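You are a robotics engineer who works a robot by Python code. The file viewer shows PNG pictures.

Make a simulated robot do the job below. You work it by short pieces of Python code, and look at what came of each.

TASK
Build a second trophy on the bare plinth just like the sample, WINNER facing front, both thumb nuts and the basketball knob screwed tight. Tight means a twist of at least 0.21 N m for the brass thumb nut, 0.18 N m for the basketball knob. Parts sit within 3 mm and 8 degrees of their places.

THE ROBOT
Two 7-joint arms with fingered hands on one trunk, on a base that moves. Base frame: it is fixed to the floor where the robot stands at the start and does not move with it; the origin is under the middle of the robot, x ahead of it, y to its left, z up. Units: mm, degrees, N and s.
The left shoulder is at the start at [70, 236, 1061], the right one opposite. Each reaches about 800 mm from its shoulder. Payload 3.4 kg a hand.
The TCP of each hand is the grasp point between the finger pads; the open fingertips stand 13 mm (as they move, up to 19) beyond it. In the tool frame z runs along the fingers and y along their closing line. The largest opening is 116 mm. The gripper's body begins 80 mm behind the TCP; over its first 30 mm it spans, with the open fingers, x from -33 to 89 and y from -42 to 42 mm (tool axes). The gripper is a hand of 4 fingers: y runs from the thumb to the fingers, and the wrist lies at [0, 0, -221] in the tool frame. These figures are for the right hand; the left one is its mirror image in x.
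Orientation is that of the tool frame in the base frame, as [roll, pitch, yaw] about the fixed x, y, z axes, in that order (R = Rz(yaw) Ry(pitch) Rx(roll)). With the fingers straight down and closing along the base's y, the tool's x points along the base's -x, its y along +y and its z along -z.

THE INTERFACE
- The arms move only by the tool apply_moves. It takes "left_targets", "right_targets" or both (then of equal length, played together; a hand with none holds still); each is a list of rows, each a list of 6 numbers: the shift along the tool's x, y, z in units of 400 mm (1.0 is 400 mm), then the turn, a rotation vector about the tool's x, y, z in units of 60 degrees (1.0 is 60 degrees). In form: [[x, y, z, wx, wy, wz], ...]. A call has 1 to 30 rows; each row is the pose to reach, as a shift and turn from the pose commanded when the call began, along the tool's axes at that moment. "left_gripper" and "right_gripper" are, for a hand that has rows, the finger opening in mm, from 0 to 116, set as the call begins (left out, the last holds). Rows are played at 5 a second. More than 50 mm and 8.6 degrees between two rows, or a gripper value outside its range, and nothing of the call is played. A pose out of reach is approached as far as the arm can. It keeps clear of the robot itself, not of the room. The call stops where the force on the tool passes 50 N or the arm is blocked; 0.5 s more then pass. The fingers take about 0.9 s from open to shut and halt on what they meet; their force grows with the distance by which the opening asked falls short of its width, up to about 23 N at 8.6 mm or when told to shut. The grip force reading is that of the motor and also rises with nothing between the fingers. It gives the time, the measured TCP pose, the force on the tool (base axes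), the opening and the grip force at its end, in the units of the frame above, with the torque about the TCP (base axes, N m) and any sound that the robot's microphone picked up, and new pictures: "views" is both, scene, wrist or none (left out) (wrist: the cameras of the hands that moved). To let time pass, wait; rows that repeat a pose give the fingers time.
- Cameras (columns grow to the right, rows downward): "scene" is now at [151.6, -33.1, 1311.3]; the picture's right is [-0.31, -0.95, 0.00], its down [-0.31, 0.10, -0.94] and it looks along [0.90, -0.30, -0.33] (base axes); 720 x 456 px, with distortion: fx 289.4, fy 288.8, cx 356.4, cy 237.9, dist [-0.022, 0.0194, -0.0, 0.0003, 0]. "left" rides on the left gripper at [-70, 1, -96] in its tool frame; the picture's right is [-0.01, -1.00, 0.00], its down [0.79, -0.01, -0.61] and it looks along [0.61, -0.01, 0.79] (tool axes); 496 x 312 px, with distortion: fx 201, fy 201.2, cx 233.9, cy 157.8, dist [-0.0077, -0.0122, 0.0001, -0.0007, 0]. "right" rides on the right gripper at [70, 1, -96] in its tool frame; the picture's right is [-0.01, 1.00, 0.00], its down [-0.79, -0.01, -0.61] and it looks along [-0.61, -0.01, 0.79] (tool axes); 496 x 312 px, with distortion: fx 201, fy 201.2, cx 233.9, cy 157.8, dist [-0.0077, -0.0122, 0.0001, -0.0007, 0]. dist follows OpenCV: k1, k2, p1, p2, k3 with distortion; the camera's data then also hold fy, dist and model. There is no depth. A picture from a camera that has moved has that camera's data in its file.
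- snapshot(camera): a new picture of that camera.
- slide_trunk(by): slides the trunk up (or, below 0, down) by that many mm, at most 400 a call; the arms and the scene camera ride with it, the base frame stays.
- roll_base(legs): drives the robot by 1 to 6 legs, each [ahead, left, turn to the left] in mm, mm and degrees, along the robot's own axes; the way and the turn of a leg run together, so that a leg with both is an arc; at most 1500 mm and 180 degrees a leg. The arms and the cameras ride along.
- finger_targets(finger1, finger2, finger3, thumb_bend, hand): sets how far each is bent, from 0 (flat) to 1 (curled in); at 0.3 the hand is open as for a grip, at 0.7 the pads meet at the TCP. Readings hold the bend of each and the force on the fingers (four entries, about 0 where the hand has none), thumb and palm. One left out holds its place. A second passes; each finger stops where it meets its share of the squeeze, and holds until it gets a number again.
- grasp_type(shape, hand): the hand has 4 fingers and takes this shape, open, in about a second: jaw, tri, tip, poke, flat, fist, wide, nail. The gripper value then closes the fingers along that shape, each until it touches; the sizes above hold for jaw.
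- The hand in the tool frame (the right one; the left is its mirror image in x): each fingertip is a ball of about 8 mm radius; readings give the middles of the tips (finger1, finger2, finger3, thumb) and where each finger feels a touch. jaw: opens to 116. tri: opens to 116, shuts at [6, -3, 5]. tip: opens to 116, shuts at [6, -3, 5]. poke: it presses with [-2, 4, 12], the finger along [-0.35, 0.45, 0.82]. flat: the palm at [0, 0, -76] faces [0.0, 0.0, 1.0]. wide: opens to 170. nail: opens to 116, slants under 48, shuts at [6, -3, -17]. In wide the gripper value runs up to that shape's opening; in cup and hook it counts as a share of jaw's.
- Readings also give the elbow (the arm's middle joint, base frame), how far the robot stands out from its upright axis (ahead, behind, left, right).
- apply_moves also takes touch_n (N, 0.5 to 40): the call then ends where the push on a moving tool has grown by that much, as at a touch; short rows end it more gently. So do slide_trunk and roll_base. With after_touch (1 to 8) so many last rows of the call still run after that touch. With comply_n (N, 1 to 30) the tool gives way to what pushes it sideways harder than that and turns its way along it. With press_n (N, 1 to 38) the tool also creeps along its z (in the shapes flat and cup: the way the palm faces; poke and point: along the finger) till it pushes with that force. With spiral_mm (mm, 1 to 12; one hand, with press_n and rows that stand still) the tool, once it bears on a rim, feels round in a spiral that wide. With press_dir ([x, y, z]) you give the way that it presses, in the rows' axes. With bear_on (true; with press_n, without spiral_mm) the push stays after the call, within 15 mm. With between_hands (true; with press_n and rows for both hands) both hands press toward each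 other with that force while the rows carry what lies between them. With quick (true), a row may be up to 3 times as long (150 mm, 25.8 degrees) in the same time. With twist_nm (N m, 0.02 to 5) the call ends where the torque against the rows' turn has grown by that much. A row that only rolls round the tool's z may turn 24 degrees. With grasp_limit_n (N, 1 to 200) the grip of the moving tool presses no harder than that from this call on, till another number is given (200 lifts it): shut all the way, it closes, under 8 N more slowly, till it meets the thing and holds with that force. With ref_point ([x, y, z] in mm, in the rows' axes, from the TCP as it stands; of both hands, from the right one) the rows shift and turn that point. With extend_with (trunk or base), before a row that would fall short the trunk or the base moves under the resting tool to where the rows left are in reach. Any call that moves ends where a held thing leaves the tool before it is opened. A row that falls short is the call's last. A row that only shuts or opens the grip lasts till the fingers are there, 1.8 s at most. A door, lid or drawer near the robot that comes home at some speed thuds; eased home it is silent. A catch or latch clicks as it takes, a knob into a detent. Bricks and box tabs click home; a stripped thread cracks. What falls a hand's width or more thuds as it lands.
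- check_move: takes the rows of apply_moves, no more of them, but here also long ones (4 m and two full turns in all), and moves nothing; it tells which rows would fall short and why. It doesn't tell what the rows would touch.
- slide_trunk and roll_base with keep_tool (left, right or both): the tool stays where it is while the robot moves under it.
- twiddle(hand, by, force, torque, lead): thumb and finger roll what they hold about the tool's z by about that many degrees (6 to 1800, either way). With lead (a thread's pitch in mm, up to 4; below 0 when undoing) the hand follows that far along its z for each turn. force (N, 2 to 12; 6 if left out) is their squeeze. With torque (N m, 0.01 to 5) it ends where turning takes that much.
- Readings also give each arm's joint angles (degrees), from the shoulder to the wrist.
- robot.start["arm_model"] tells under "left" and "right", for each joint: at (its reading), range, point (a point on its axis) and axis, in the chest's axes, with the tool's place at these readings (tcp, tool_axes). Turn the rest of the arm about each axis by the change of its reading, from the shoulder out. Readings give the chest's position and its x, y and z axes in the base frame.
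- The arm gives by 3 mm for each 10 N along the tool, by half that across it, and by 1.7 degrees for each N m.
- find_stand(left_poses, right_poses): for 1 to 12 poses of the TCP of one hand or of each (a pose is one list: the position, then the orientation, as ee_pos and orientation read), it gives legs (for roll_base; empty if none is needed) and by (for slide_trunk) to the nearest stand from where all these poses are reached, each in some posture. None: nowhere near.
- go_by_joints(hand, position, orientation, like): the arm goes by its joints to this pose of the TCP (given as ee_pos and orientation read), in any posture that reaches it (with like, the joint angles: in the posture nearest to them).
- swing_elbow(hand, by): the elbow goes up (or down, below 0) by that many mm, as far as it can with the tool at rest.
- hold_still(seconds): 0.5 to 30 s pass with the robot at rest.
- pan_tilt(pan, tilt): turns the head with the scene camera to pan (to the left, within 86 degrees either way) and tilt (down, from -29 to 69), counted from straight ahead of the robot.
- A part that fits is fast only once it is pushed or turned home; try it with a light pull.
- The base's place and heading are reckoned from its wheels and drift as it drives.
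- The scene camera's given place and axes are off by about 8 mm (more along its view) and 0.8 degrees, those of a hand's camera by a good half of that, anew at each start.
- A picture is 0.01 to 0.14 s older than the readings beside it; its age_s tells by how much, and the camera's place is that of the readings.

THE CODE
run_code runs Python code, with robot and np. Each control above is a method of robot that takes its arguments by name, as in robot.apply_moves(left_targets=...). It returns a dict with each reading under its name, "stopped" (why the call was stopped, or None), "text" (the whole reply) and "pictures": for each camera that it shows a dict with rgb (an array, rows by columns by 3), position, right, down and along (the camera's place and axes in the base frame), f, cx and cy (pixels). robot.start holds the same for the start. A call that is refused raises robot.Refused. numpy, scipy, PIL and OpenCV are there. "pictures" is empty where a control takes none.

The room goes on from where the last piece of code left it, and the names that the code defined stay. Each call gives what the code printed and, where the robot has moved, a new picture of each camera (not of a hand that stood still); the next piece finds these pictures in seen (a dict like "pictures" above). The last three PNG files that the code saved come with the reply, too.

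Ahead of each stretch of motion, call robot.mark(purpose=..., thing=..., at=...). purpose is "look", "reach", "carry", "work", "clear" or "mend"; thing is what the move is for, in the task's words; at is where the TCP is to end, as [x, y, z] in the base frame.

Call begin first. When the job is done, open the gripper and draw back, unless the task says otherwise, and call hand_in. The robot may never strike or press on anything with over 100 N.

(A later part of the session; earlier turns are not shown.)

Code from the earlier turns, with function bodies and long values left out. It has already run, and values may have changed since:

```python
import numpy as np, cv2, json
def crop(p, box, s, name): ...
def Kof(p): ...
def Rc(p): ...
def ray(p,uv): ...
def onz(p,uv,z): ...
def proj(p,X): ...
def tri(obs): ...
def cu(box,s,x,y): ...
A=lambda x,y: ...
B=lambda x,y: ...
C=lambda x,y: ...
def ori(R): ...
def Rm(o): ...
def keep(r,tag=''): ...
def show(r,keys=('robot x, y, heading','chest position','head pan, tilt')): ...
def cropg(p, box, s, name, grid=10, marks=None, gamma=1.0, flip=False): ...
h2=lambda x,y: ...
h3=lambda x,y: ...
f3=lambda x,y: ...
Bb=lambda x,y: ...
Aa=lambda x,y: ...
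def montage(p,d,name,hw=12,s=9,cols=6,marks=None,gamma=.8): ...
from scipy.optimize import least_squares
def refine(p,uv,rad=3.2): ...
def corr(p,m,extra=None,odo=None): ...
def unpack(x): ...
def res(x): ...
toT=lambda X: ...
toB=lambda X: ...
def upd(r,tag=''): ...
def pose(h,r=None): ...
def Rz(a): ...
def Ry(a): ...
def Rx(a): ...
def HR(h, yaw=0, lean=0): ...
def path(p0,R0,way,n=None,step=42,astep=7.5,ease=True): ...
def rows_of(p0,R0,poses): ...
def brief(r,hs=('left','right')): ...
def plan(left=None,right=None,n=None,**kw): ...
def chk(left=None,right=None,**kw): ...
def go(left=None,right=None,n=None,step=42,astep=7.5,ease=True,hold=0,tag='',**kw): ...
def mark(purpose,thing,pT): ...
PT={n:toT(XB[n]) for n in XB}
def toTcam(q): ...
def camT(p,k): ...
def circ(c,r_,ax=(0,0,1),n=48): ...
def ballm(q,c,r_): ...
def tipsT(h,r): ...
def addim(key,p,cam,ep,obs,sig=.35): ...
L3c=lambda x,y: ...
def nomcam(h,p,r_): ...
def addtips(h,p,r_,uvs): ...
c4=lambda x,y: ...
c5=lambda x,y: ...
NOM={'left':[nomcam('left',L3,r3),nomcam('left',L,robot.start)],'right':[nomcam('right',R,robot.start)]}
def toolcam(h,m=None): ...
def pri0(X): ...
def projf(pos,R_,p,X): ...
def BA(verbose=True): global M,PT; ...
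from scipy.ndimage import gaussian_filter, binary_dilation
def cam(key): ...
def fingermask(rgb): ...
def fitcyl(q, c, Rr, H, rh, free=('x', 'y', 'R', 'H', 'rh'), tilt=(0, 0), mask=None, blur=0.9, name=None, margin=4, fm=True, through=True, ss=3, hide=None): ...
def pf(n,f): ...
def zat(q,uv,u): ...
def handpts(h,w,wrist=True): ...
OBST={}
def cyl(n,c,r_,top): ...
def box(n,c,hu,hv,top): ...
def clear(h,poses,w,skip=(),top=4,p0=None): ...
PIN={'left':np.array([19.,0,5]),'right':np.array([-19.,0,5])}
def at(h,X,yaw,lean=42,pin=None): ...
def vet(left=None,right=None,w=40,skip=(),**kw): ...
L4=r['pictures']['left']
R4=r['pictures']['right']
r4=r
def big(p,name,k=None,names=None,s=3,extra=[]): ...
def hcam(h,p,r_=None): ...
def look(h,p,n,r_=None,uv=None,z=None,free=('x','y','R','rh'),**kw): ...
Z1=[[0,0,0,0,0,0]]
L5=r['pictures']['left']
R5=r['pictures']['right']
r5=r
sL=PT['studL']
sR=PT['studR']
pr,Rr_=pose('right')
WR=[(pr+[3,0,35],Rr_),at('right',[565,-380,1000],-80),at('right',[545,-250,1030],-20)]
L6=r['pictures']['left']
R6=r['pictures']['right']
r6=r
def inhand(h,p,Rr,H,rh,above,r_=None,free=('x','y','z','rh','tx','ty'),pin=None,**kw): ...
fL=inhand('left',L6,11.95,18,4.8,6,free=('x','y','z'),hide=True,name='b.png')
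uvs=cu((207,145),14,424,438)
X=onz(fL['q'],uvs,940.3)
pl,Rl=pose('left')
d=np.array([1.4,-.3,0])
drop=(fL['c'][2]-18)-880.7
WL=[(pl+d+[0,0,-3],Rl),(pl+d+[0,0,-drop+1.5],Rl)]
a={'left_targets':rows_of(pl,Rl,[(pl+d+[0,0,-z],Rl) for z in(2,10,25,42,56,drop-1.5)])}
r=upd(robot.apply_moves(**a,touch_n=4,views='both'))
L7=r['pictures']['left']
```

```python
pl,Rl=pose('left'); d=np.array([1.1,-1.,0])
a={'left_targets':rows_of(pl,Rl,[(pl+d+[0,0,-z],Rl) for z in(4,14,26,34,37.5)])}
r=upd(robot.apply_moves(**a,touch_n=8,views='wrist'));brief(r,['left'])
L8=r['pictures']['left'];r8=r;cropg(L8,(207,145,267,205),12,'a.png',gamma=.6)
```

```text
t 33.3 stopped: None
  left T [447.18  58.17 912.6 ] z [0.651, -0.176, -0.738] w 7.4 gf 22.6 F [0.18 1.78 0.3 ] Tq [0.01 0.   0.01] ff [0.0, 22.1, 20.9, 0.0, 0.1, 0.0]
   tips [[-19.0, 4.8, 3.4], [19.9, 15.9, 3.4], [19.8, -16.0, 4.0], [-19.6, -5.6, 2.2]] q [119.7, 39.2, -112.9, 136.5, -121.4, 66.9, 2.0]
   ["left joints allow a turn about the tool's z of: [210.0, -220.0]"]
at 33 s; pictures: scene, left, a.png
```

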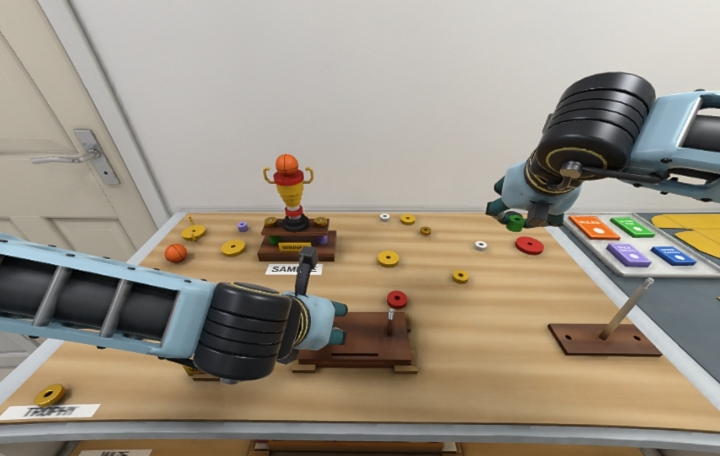

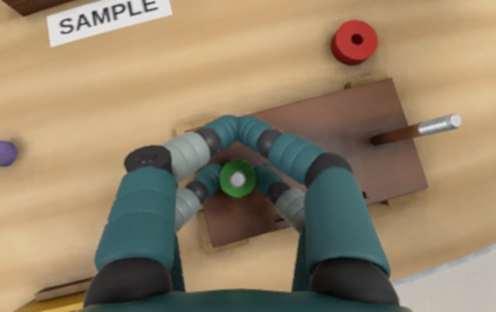

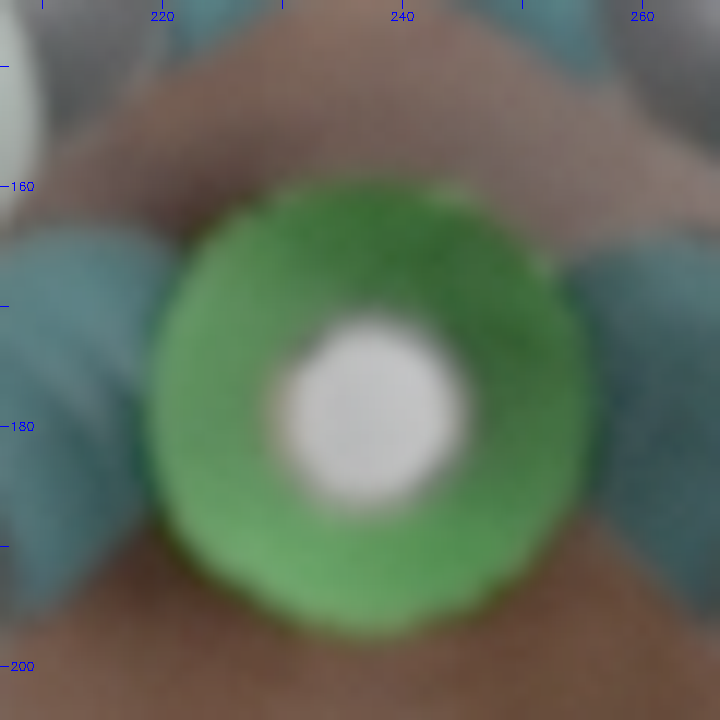

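```python
def seq(h,way,delay=0,**kw):
    p0=pose(h); return [p0]*delay+path(*p0,way,**kw)
def play(left=None,right=None,w=40,skip=(),dry=False,minc=None,tag='',**kw):
    Sq={h:list(s) for h,s in(('left',left),('right',right)) if s is not None}; N=max(map(len,Sq.values()))
    for h in Sq: Sq[h]+= [Sq[h][-1]]*(N-len(Sq[h]))
    ww=lambda h:w.get(h,40) if isinstance(w,dict) else w
    ok=True
    for h in Sq:
        c=clear(h,Sq[h],ww(h),skip,3); print(h,'clear',c)
        if minc is not None and c[0][1][0]<minc: ok=False
    dm=[]
    for i in range(N):
        X=[]
        for h in('left','right'):
            p,R_=Sq[h][i] if h in Sq else pose(h); Hp=handpts(h,ww(h)); X.append((p+Hp[:,:3]@R_.T,Hp[:,3]))
        dm.append((np.linalg.norm(X[0][0][:,None]-X[1][0][None],axis=2)-X[0][1][:,None]-X[1][1][None]).min())
    a={h+'_targets':rows_of(*pose(h),Sq[h]) for h in Sq}
    tx=robot.check_move(**a)['text'].split('\n'); tx=[t for t in tx if 'fingertips at the last' not in t]
    print(N,'rows; hands apart',round(min(dm)),tx)
    if dry: return
    if not ok or min(dm)<25 or not tx[0].startswith('every row is in reach'): print('NOT PLAYED'); return None
    r=upd(robot.apply_moves(**a,**kw),tag); brief(r,list(Sq)); return r
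pl,Rl=pose('left'); p1=PT['purple1']
cyl('stackL',sL,12,898.7)
WL=[(pl+[0,0,40],Rl),(pl+[0,15,75],Rl),at('left',[485,190,965],-5),at('left',[p1[0],p1[1],908],0)]
WR=[at('right',[480,-70,1010],25),at('right',[sL[0]+1,sL[1]-1,963],40)]
play(seq('left',WL,1,step=36),seq('right',WR,4),w={'left':40,'right':16},dry=True)
```

```text
left clear [('stackL', (6.5, 0, [19.0, 28.0, 5.0])), ('plinth', (7.3, 0, [19.0, -28.0, 5.0])), ('studL', (14.7, 0, [19.0, 28.0, 5.0]))]
right clear [('studL', (17.2, 14, [-19.0, -16.0, 5.0])), ('studR', (55.1, 12, [-19.0, 21.0, -2.0])), ('stackL', (56.1, 14, [-19.0, -16.0, 5.0]))]
15 rows; hands apart 108 ['every row is in reach']
at 35 s; pictures: scene
```

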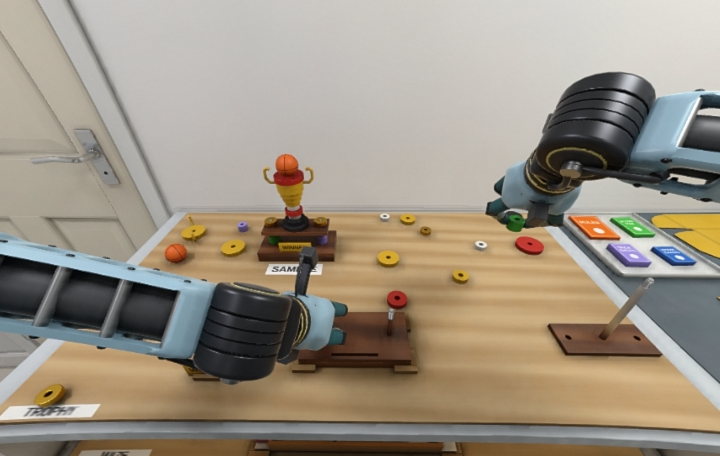

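```python
mark('carry','second green spacer (left hand goes on to a purple spacer)',WR[-1][0])
r=play(seq('left',WL,1,step=36),seq('right',WR,4),w={'left':40,'right':16},left_gripper=40,views='both')
L9=r['pictures']['left'];R9=r['pictures']['right'];S9=r['pictures']['scene'];r9=r
def zoom(p,name,c=(236,176),hw=30,s=12,marks=None,gamma=.65): return cropg(p,(c[0]-hw,c[1]-hw,c[0]+hw,c[1]+hw),s,name,10,marks,gamma)
zoom(R9,'a.png'); big(L9,'b.png','L',['purple1','blackbig','yelL'],s=2)
```

```text
left clear [('stackL', (6.5, 0, [19.0, 28.0, 5.0])), ('plinth', (7.3, 0, [19.0, -28.0, 5.0])), ('studL', (14.7, 0, [19.0, 28.0, 5.0]))]
right clear [('studL', (17.2, 14, [-19.0, -16.0, 5.0])), ('studR', (55.1, 12, [-19.0, 21.0, -2.0])), ('stackL', (56.1, 14, [-19.0, -16.0, 5.0]))]
15 rows; hands apart 108 ['every row is in reach']
t 40.6 stopped: None
  left T [521.57 263.49 923.7 ] z [0.668, -0.001, -0.744] w 40.0 gf 0.0 F [0.78 0.19 0.7 ] Tq [ 0.01 -0.01  0.02] ff [0.0, 0.0, 0.1, 0.1, 0.0, 0.0]
   tips [[-19.6, 27.8, 4.7], [20.0, 27.8, 5.6], [18.9, -28.7, 4.9], [-18.8, -27.5, 5.0]] q [122.8, 72.4, -119.2, 128.6, -118.0, 63.2, -26.2]
  right T [445.11  65.84 980.4 ] z [0.516, 0.427, -0.743] w 6.2 gf 23.0 F [-0.45 -0.49  0.9 ] Tq [-0.01 -0.    0.04] ff [0.1, 21.2, 21.1, 0.1, 0.1, 0.0]
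   tips [[19.0, 3.8, 2.6], [-18.8, 16.4, 3.6], [-18.8, -14.6, 3.9], [19.3, -4.8, 3.6]] q [122.7, 25.2, -102.8, 119.4, -101.3, 53.9, -25.4]
   ["left joints allow a turn about the tool's z of: [150.0, -200.0]", "right joints allow a turn about the tool's z of: [240.0, -140.0]"]
at 41 s; pictures: scene, right, left, a.png, b.png
```

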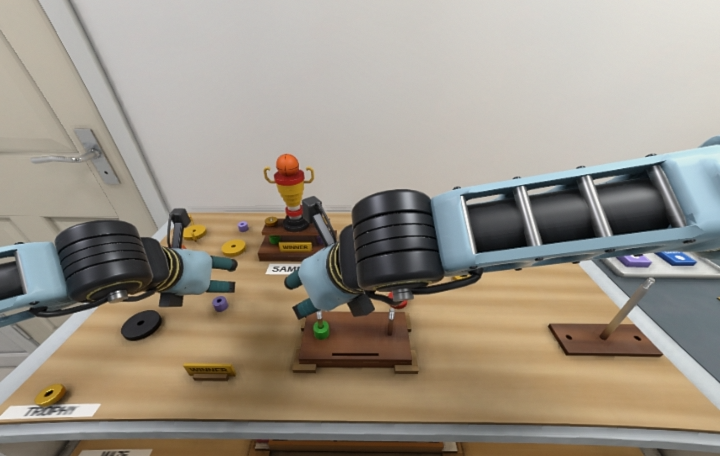

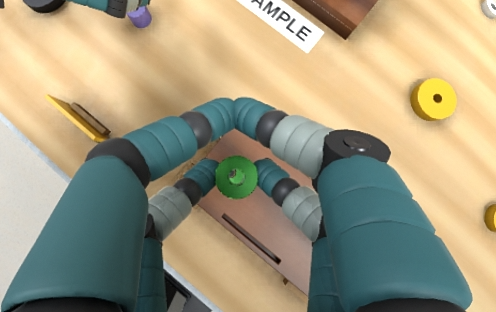

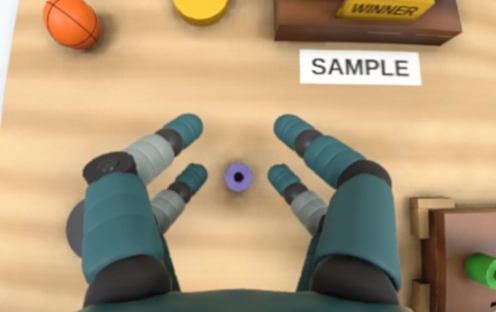

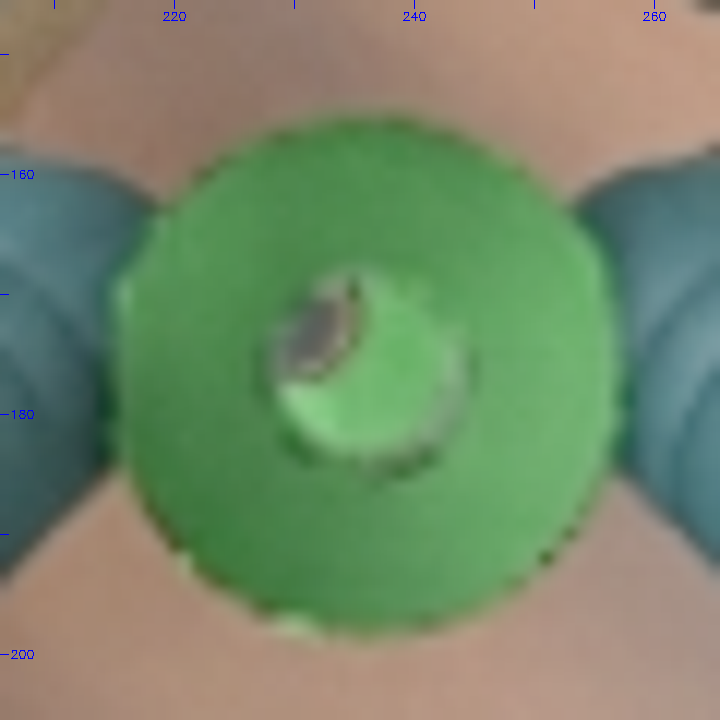

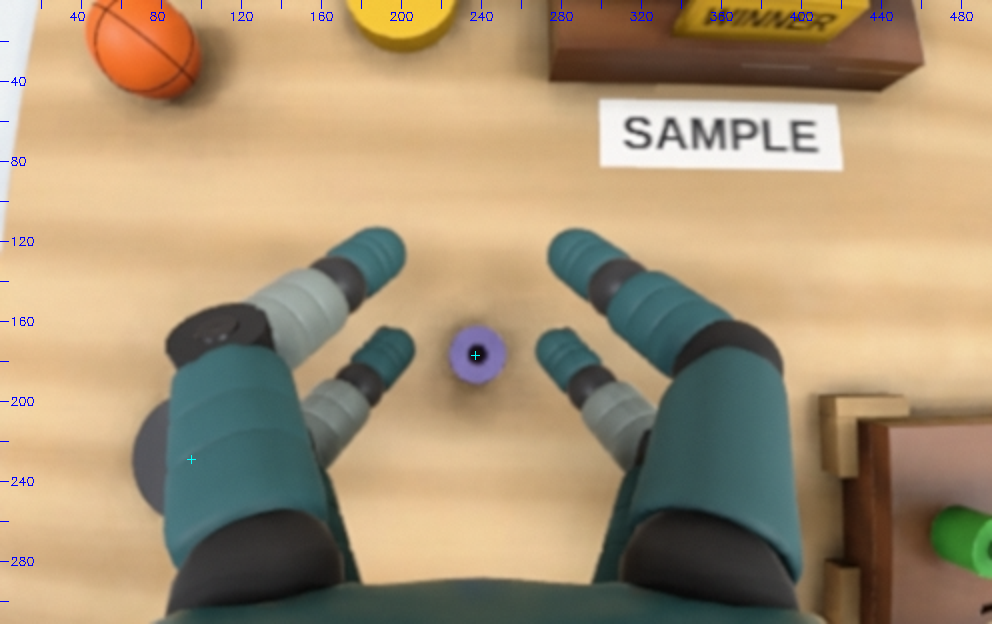

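```python
from scipy.ndimage import map_coordinates
def circfit(q,c,r_,angs=None,span=2.5,fixr=False,ax=(0,0,1)):
    # edge fit of a level circle at height c[2]; returns centre, radius, residual (mm)
    img=gaussian_filter(q['rgb'].astype(float),(.5,.5,0)); c=np.array(c,float)
    t=np.radians(np.arange(0,360,5) if angs is None else angs)
    for it in range(4):
        E=[]
        for a in t:
            dvec=np.array([np.cos(a),np.sin(a),0]); s=np.linspace(-span,span,41) if it<2 else np.linspace(-1.2,1.2,25)
            uv=proj(q,c+np.outer(r_+s,dvec))
            pr=np.stack([map_coordinates(img[...,k],uv[:,::-1].T,order=1,mode='nearest') for k in range(3)],1)
            g=gaussian_filter(np.linalg.norm(np.gradient(pr,s,axis=0),axis=1),1.5); j=g.argmax()
            if 0<j<len(s)-1:
                w=np.clip(g-.7*g[j],0,None)*(np.abs(s-s[j])<1); E.append(np.r_[(c+dvec*(r_+(w*s).sum()/w.sum()))[:2],g[j]])
        E=np.array(E); wt=np.clip(E[:,2]/np.median(E[:,2]),0,1)
        s_=least_squares(lambda x:wt*(np.hypot(E[:,0]-x[0],E[:,1]-x[1])-(r_ if fixr else x[2])),[c[0],c[1],r_],loss='cauchy',f_scale=.15)
        c[:2]=s_.x[:2]; r_=r_ if fixr else s_.x[2]
    return c,r_,float(np.median(np.abs(s_.fun)))
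def held(h,p,Rr,H,rh,above,r_=None,pin=None,hole=True):
    q=hcam(h,p,r_); pp,R_=pose(h,r_); pn=pp+R_@(PIN[h] if pin is None else pin); o=q['position']
    c,rr,e=circfit(q,pn+[0,0,above],Rr,span=3.5); c3=o+(c-o)*Rr/rr
    print('outer: centre',c3,'above pinch %.1f'%(c3[2]-pn[2]),'res %.2f'%e,'| pinch',pn,'cam',o,'tool',R_.T@(c3-pp))
    out=dict(q=q,c=c3,marks=[proj(q,circ(c3,Rr))],H=H)
    if hole:
        b,rb,e=circfit(q,c3-[0,0,H],rh,span=1.5); print('through hole',b,'r %.2f res %.2f'%(rb,e),'shift',(b-c3)[:2]); out['b']=b; out['marks'].append(proj(q,circ(b,rb)))
    return out
print('R6');f6=held('right',R6,11.95,18,4.8,6,r6)
print('R5');f5=held('right',R5,11.95,18,4.8,6,r5,hole=False)
print('R9');f=held('right',R9,11.95,18,4.8,6,hole=False)
uvs=cu((206,146),12,292,316); X=onz(f['q'],uvs,940.3); print('stud',X,X[:2]-f['c'][:2])
zoom(R9,'a.png',marks=f['marks']+[proj(f['q'],circ(X,3.6)),proj(f['q'],sL)]); zoom(R6,'b.png',marks=f6['marks'])
q=hcam('left',L9); c,rr,e=circfit(q,PT['purple1'],11.95); print(c,rr,e,pose('left')[0]+pose('left')[1]@PIN['left']); cP=c
for p_,r_ in((L4,r4),(L5,r5)): print(circfit(hcam('left',p_,r_),PT['green1'],11.95))
print(circfit(hcam('right',R4,r4),PT['green2'],11.95))
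```

```text
R6
outer: centre [ 540.22 -248.89 1035.6 ] above pinch 6.3 res 0.06 | pinch [ 542.96 -249.52 1029.31] cam [ 541.43 -248.55 1147.11] tool [-16.84   0.34  -1.53]
through hole [ 540.32 -249.04 1017.6 ] r 4.51 res 0.04 shift [ 0.11 -0.15]
R5
outer: centre [ 546.12 -439.61  874.87] above pinch 5.0 res 0.08 | pinch [ 545.66 -442.58  869.87] cam [ 546.46 -441.5   987.68] tool [-17.88  -0.17  -0.71]
R9
outer: centre [435.01  56.93 970.27] above pinch 6.3 res 0.09 | pinch [436.84  58.94 963.97] cam [ 435.61   58.62 1081.78] tool [-16.79   0.39  -1.48]
stud [434.71  62.   940.3 ] [-0.3   5.07]
[509.81 262.   875.82] 11.829529646415223 0.0949604490097456 [510.77 263.48 907.29]
(array([534.93, 356.04, 875.82]), np.float64(11.886637503365316), 0.11122153558170031)
(array([535.17, 355.74, 875.82]), np.float64(11.912659781202965), 0.08304194330688879)
(array([ 547.3 , -440.51,  875.83]), np.float64(11.719463802029976), 0.07493699752061943)
at 41 s; pictures: a.png, b.png
```

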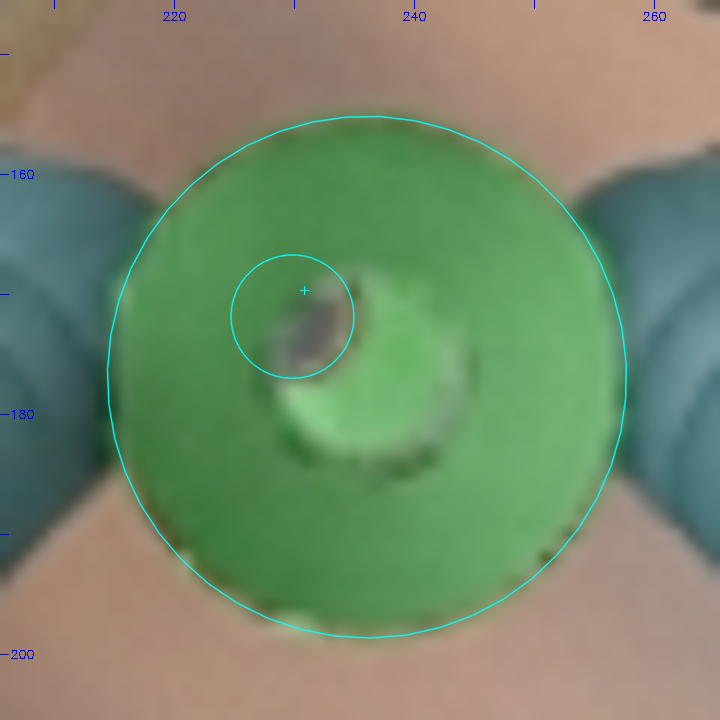

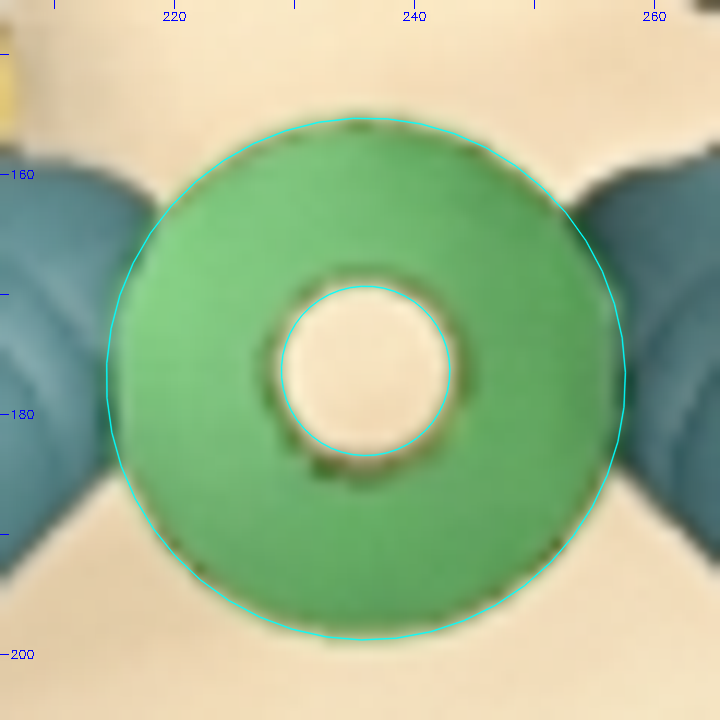

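```python
pr,Rr_=pose('right')
WL=[at('left',[cP[0]+.5,cP[1],870.5],0)]
OBST.pop('purple1')
mark('carry','second green spacer',pr+[0,5.1,-8])
r=play(seq('left',WL,n=4),seq('right',[(pr+[0,5.1,-8],Rr_)],n=3),w={'left':40,'right':16},views='wrist')
R10=r['pictures']['right'];L10=r['pictures']['left'];r10=r
f=held('right',R10,11.95,18,4.5,6,hole=False)
X,rr,e=circfit(f['q'],[f['c'][0],f['c'][1],940.3],3.5,span=1.5); print('stud',X,rr,e,X[:2]-f['c'][:2])
zoom(R10,'a.png',marks=f['marks']+[proj(f['q'],circ(X,rr))]);zoom(L10,'b.png',hw=50,s=6)
```

```text
left clear [('table', (4.2, 3, [19.0, -28.0, 5.0])), ('blackbig', (41.4, 3, [19.0, 52.0, -39.0])), ('plate', (48.0, 3, [38.0, 0.0, -90.0]))]
right clear [('studL', (11.0, 3, [-19.0, 16.0, 5.0])), ('stackL', (49.1, 3, [-19.0, 16.0, 5.0])), ('studR', (57.5, 2, [-19.0, 49.0, -37.0]))]
4 rows; hands apart 96 ['every row is in reach']
t 42.1 stopped: None
  left T [521.08 260.85 887.4 ] z [0.668, -0.001, -0.744] w 40.0 gf 0.1 F [-0.57  0.1   0.1 ] Tq [-0.01 -0.   -0.02] ff [0.0, 0.1, 0.0, 0.0, 0.0, 0.0]
   tips [[-19.6, 27.8, 4.7], [20.0, 27.8, 5.6], [18.9, -28.7, 4.9], [-18.8, -27.5, 5.0]] q [117.8, 71.9, -121.2, 129.2, -125.1, 60.3, -21.9]
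  right T [446.3   72.28 970.7 ] z [0.516, 0.427, -0.743] w 6.2 gf 23.0 F [-0.6   0.73 -0.2 ] Tq [0.02 0.02 0.01] ff [0.0, 21.0, 21.1, 0.0, 0.0, 0.0]
   tips [[19.0, 3.8, 2.6], [-18.8, 16.4, 3.6], [-18.8, -14.6, 3.9], [19.3, -4.8, 3.6]] q [121.7, 23.9, -103.5, 119.1, -103.2, 53.6, -23.8]
   ["left joints allow a turn about the tool's z of: [150.0, -200.0]", "right joints allow a turn about the tool's z of: [240.0, -150.0]"]
outer: centre [436.19  63.41 960.5 ] above pinch 6.2 res 0.11 | pinch [438.02  65.39 954.27] cam [ 436.79   65.07 1072.08] tool [-16.82   0.36  -1.42]
stud [435.5   63.28 940.3 ] 3.004401555231806 0.09451009886393245 [-0.69 -0.13]
at 42 s; pictures: scene, right, left, a.png, b.png
```

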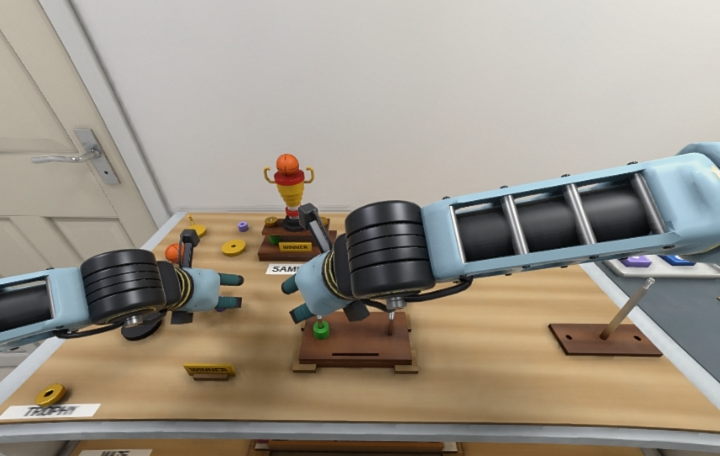

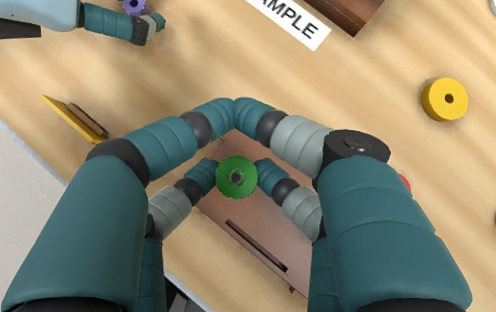

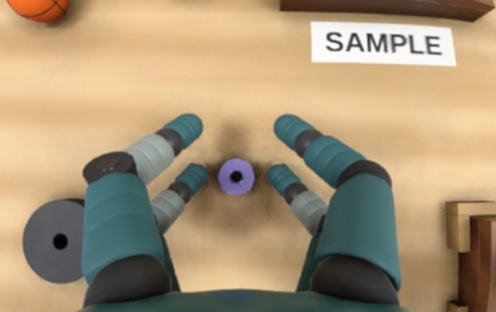

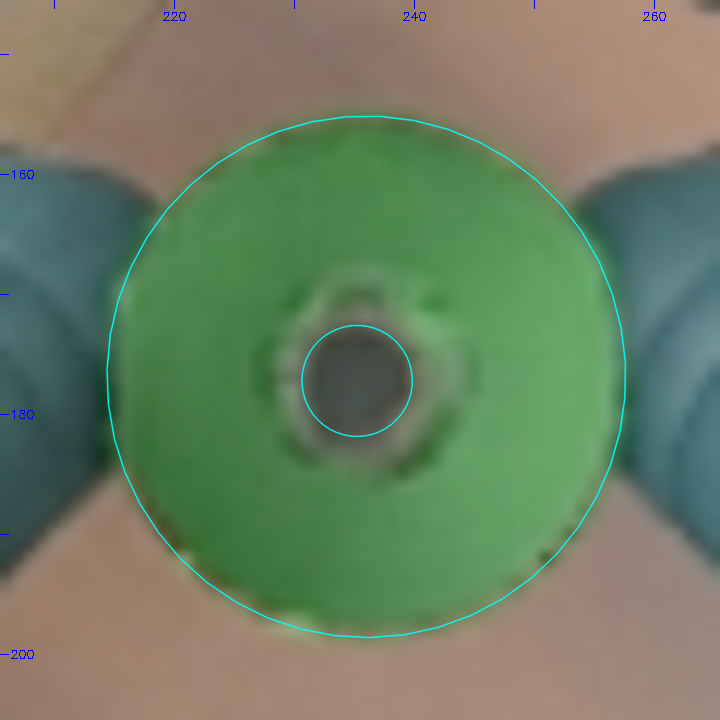

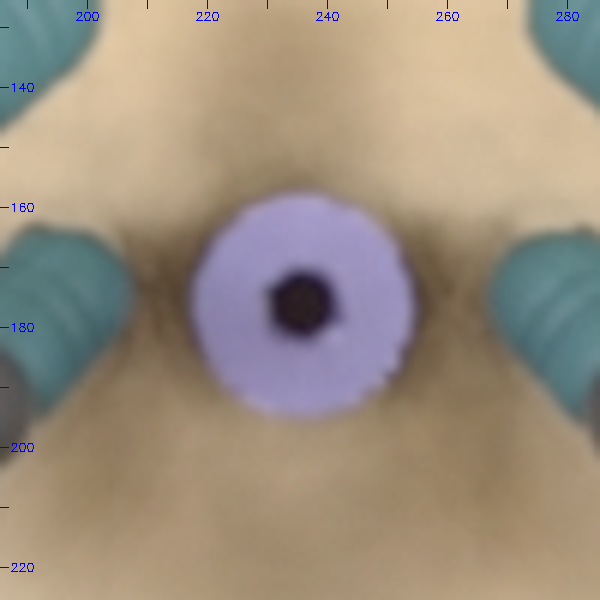

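```python
def down(h,d,dz,first=(2,8)):
    p,R_=pose(h); zs=[z for z in first if z<dz-2]; n=int(np.ceil((dz-(zs[-1] if zs else 0))/14)); zs+=list(np.linspace(zs[-1] if zs else 0,dz,n+1)[1:])
    return [(p+np.array([d[0],d[1],-z]),R_) for z in zs]
mark('carry','second green spacer',pose('right')[0]+[0,0,-42])
r=play([pose('left')],down('right',[-.7,-.1],42),w={'left':40,'right':16},skip=('studL','stackL'),left_gripper=0,touch_n=8,views='wrist')
R11=r['pictures']['right'];L11=r['pictures']['left'];r11=r
zoom(R11,'a.png',s=8);zoom(L11,'b.png',s=8); f=held('left',L11,11.95,18,4.5,6,hole=False)
```

```text
left clear [('table', (4.7, 4, [19.0, 28.0, 5.0])), ('blackbig', (42.5, 0, [19.0, 52.0, -39.0])), ('plate', (48.4, 0, [38.0, 0.0, -90.0]))]
right clear [('plinth', (23.5, 4, [-19.0, -16.0, 5.0])), ('studR', (40.0, 4, [-19.0, 45.0, -46.0])), ('table', (46.0, 4, [-19.0, -16.0, 5.0]))]
5 rows; hands apart 96 ['every row is in reach']
t 44.8 stopped: None
  left T [521.12 260.75 887.3 ] z [0.668, -0.001, -0.744] w 6.0 gf 23.8 F [ 0.24 -0.34  0.  ] Tq [-0.02 -0.01  0.01] ff [0.0, 20.0, 20.0, 0.0, 0.0, 0.1]
   tips [[-18.5, 6.2, 4.1], [19.0, 15.8, 3.9], [19.4, -16.0, 4.9], [-19.0, -4.0, 2.6]] q [117.8, 71.9, -121.2, 129.2, -125.1, 60.2, -21.9]
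  right T [446.64  71.66 929.2 ] z [0.516, 0.427, -0.743] w 6.5 gf 23.0 F [-0.71 -0.38  0.7 ] Tq [-0.02  0.02 -0.03] ff [0.0, 21.6, 21.6, 0.1, 0.1, 0.1]
   tips [[19.0, 3.8, 2.6], [-18.8, 16.4, 3.6], [-18.8, -14.6, 3.9], [19.3, -4.8, 3.6]] q [117.5, 22.8, -107.1, 120.7, -112.2, 52.0, -18.2]
   ["left joints allow a turn about the tool's z of: [150.0, -200.0]", "right joints allow a turn about the tool's z of: [240.0, -240.0]"]
outer: centre [508.93 261.13 875.53] above pinch 4.6 res 0.08 | pinch [510.31 260.73 870.89] cam [ 511.48  262.84 1008.97] tool [16.94  0.39  0.62]
at 45 s; pictures: scene, right, left, a.png, b.png
```

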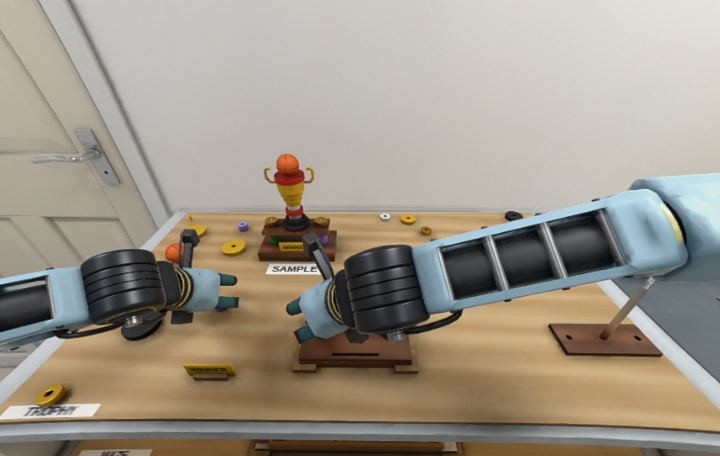

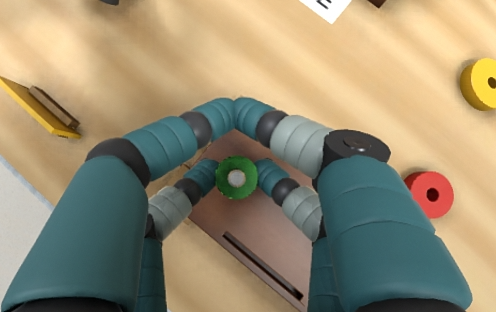

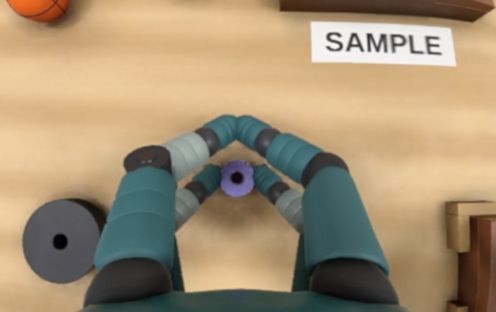

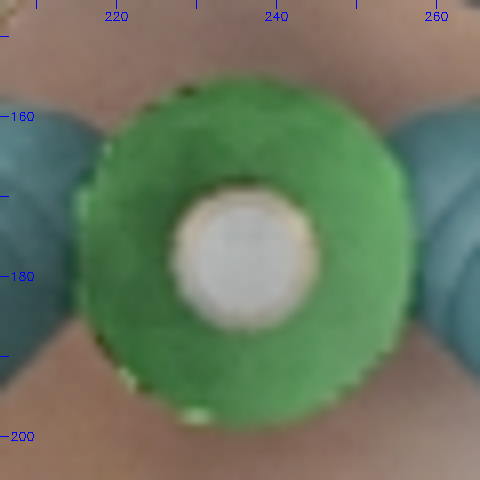

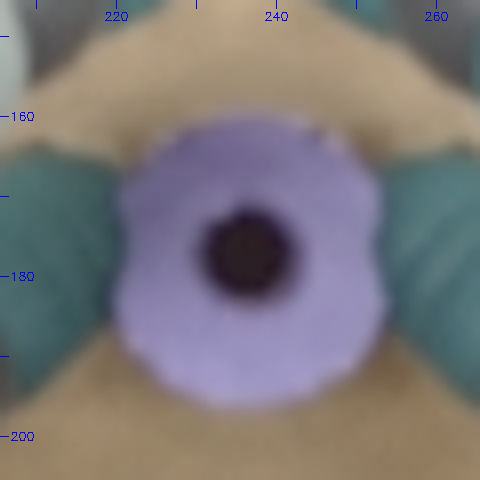

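```python
cyl('stackL',sL,12,917)
DK=(PT['deckHL']+PT['deckHR'])/2; print(DK)
cyl('rod',DK,5,994)
pl,Rl=pose('left');pr,Rr_=pose('right')
def over(h,X,yaw,back,lean=42): return at(h,np.array(X,float)+Rz(yaw)@[back,0,0],yaw,lean)
WR=[(pr+[0,0,38],Rr_),(pr+[0,-12,68],Rr_),at('right',[440,-200,1030],60),at('right',[DK[0],DK[1],1020],80)]
WL=[(pl+[0,0,40],Rl),at('left',[470,120,985],-20),over('left',[sR[0],sR[1]-.5,960],-38,1.4)]
mark('carry','purple spacer (right hand goes on to the deck)',WL[-1][0])
r=play(seq('left',WL,3,step=38),seq('right',WR,1,step=40),w={'left':16,'right':40},right_gripper=40,views='both',minc=3)
L12=r['pictures']['left'];R12=r['pictures']['right'];r12=r
f=held('left',L12,11.95,18,4.5,5,hole=False)
X,rr,e=circfit(f['q'],[sR[0],sR[1],940.3],3.1,span=1.5); print('stud',X,rr,e,X[:2]-f['c'][:2])
zoom(L12,'a.png',marks=f['marks']+[proj(f['q'],circ(X,rr))]); big(R12,'b.png','R',['deckHL','deckHR'])
```

```text
[ 443.17 -400.56  866.77]
left clear [('table', (4.6, 2, [19.0, 16.0, 5.0])), ('studR', (14.9, 14, [19.0, 16.0, 5.0])), ('studL', (38.0, 10, [19.0, -16.0, 5.0]))]
right clear [('stackL', (7.4, 0, [-19.0, 28.0, 5.0])), ('studL', (14.9, 0, [-19.0, 28.0, 5.0])), ('plinth', (23.9, 0, [-19.0, -28.0, 5.0]))]
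16 rows; hands apart 95 ['every row is in reach']
t 50.4 stopped: None
  left T [445.83 -53.2  975.9 ] z [0.527, -0.41, -0.744] w 6.0 gf 23.4 F [-0.24 -0.2   0.5 ] Tq [-0.02  0.    0.  ] ff [0.1, 20.0, 19.9, 0.0, 0.1, 0.1]
   tips [[-18.5, 6.2, 4.1], [19.0, 15.8, 3.9], [19.4, -16.0, 4.9], [-19.0, -4.0, 2.6]] q [123.0, 27.1, -103.5, 121.4, -102.5, 54.6, -23.3]
  right T [ 446.66 -390.28 1035.6 ] z [0.119, 0.66, -0.742] w 41.1 gf 0.1 F [ 0.27 -0.43 -0.1 ] Tq [ 0.02  0.01 -0.02] ff [0.0, 0.1, 0.1, 0.1, 0.0, 0.1]
   tips [[18.6, 27.9, 3.3], [-19.2, 28.9, 4.0], [-19.0, -28.1, 3.7], [19.3, -27.9, 4.2]] q [112.7, 81.0, -90.7, 80.4, -48.0, 100.1, -158.5]
   ["left joints allow a turn about the tool's z of: [150.0, -200.0]", "right joints allow a turn about the tool's z of: [330.0, -10.0]"]
outer: centre [436.59 -45.64 964.28] above pinch 4.8 res 0.09 | pinch [437.3  -46.57 959.49] cam [ 439.4   -45.77 1097.57] tool [16.64  0.3   0.68]
stud [436.03 -46.58 940.3 ] 2.7218943773028696 0.0903295599801861 [-0.56 -0.93]
at 50 s; pictures: scene, right, left, a.png, b.png
```

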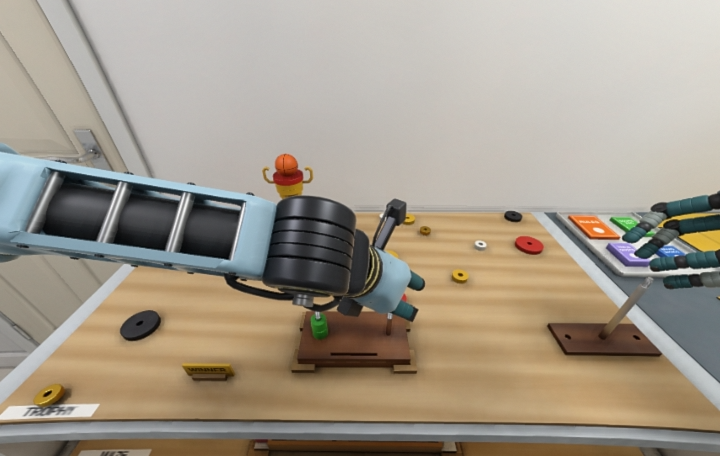

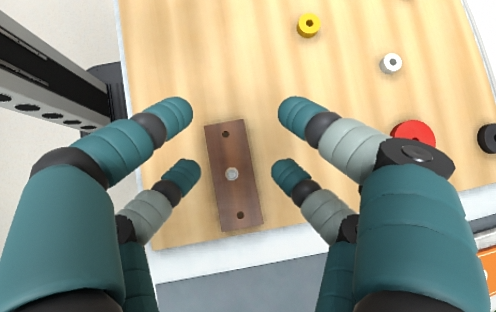

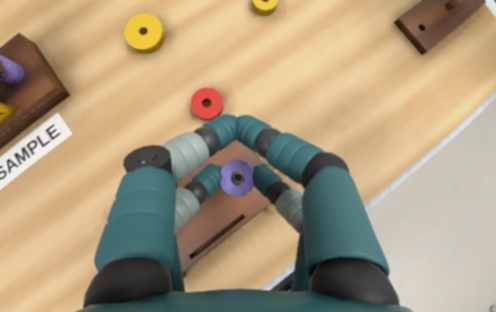

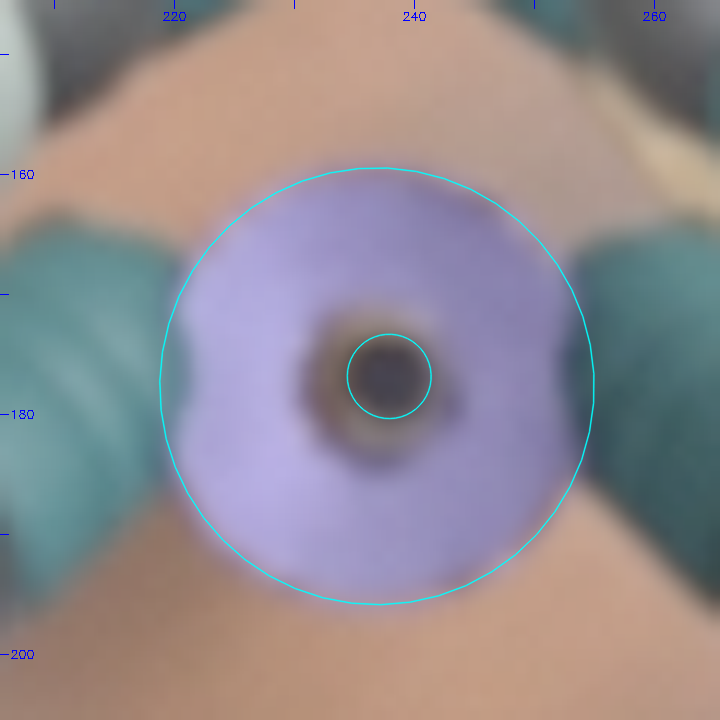

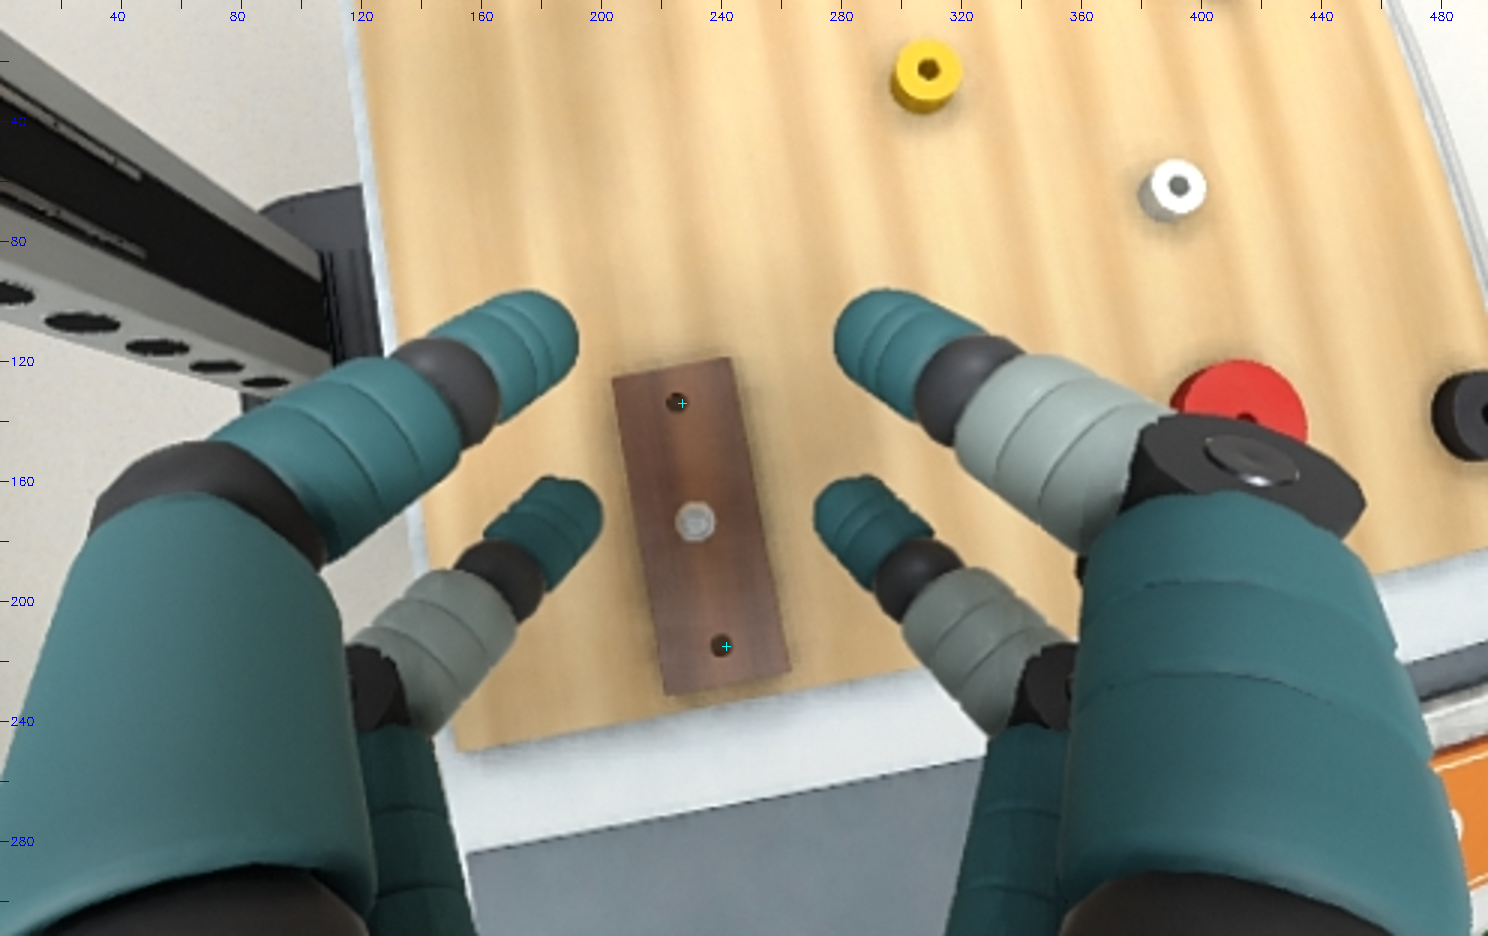

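```python
mark('carry','purple spacer',pose('left')[0]+[0,0,-63])
r=play(down('left',[-.55,-.9],63.5,first=(2,10)),w={'left':16},skip=('studR',),touch_n=8,views='wrist')
zoom(r['pictures']['left'],'a.png',s=8)
```

```text
left clear [('plinth', (7.2, 5, [19.0, -16.0, 5.0])), ('table', (29.7, 5, [19.0, -16.0, 5.0])), ('stackL', (30.3, 5, [19.0, 49.0, -37.0]))]
6 rows; hands apart 262 ['every row is in reach']
t 53.6 stopped: None
  left T [445.81 -55.67 913.8 ] z [0.527, -0.41, -0.744] w 6.0 gf 23.5 F [0.9  0.45 0.4 ] Tq [ 0.01 -0.01  0.01] ff [0.0, 21.0, 20.3, 0.0, 0.0, 0.0]
   tips [[-18.5, 6.2, 4.1], [19.0, 15.8, 3.9], [19.4, -16.0, 4.9], [-19.0, -4.0, 2.6]] q [116.8, 24.8, -109.8, 123.7, -116.8, 51.9, -14.1]
   ["left joints allow a turn about the tool's z of: [240.0, -240.0]"]
at 54 s; pictures: scene, left, a.png
```

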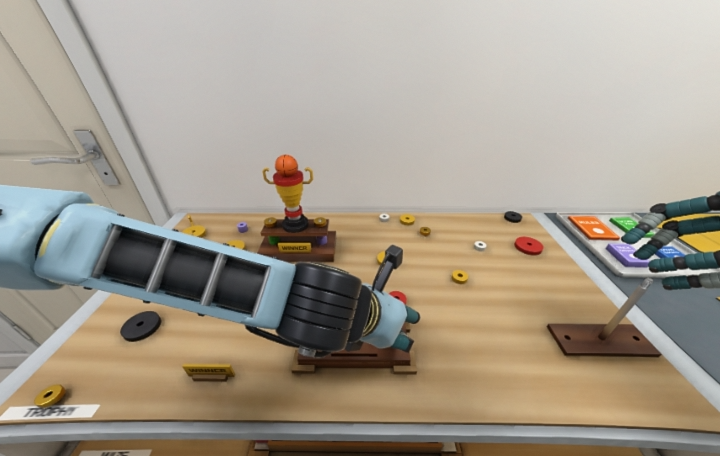

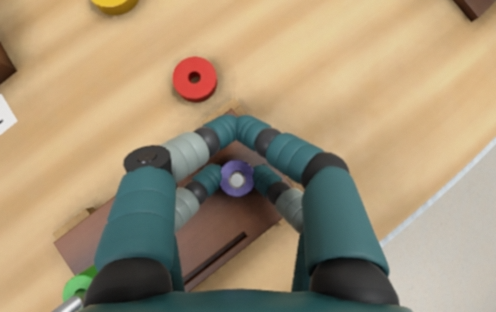

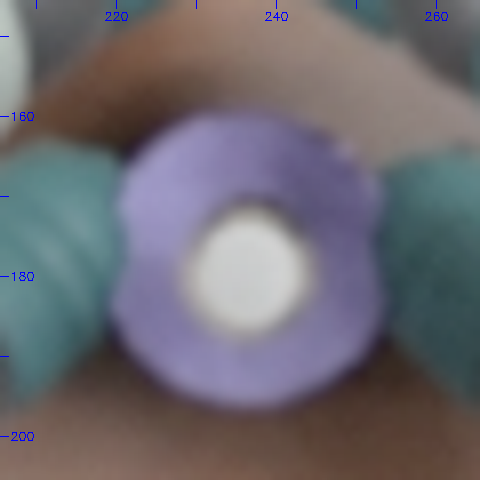

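```python
cyl('stackR',sR,12,899)
pl,Rl=pose('left'); p2=PT['purple2']
WL=[(pl+[0,0,40],Rl),(pl+[0,8,72],Rl),at('left',[500,215,1010],-12),at('left',[660,315,975],0),at('left',[p2[0],p2[1],908],0)]
print(clear('left',[at('left',[p2[0],p2[1],870.5],0)],40,p0=WL[-1]))
print(robot.check_move(left_targets=rows_of(pl,Rl,[WL[1],WL[2],WL[3],WL[4],at('left',[p2[0]+3,p2[1],870.5],0)]))['text'])
mark('reach','second purple spacer',WL[-1][0])
r=play(seq('left',WL,1,step=42),w={'left':40},left_gripper=40,views='both',minc=3)
if r:
    L13=r['pictures']['left'];r13=r; big(L13,'a.png','L',['purple2','yelL','handle'])
    q=hcam('left',L13); cP,rr,e=circfit(q,PT['purple2'],11.9,span=4); print(cP,rr,e,pose('left')[0]+pose('left')[1]@PIN['left'])
```

```text
[('table', (4.2, 0, [19.0, -28.0, 5.0])), ('purple2', (5.9, 0, [19.0, -28.0, 5.0])), ('sample', (21.1, 0, [19.0, -52.0, -39.0])), ('sample2', (27.9, 0, [19.0, -52.0, -39.0]))]
every row is in reach
left fingertips at the last pose, as now bent (base frame): [[1158.0, 44.0, 898.0], [1135.0, 64.0, 872.0], [1124.0, 34.0, 872.0], [1154.0, 35.0, 898.0]]
left clear [('stackR', (6.9, 0, [19.0, 28.0, 5.0])), ('plinth', (8.6, 0, [19.0, -28.0, 5.0])), ('studR', (15.0, 1, [19.0, 28.0, 5.0]))]
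19 rows; hands apart 262 ['every row is in reach']
t 59.5 stopped: None
  left T [780.97 305.04 924.9 ] z [0.673, 0.001, -0.74] w 39.6 gf 0.1 F [-1.58  1.33  0.3 ] Tq [-0.01  0.01  0.03] ff [0.0, 0.0, 0.0, 0.0, 0.1, 0.1]
   tips [[-19.4, 27.8, 5.0], [19.2, 28.1, 4.3], [19.1, -28.9, 4.8], [-19.5, -28.9, 4.8]] q [98.9, 27.3, -107.3, 40.0, -85.2, 46.3, -75.0]
   ["left joints allow a turn about the tool's z of: [90.0, -250.0]"]
[769.15 304.48 875.82] 12.004628149103105 0.10514790742162317 [770.28 305.21 908.41]
at 60 s; pictures: scene, left, a.png
```

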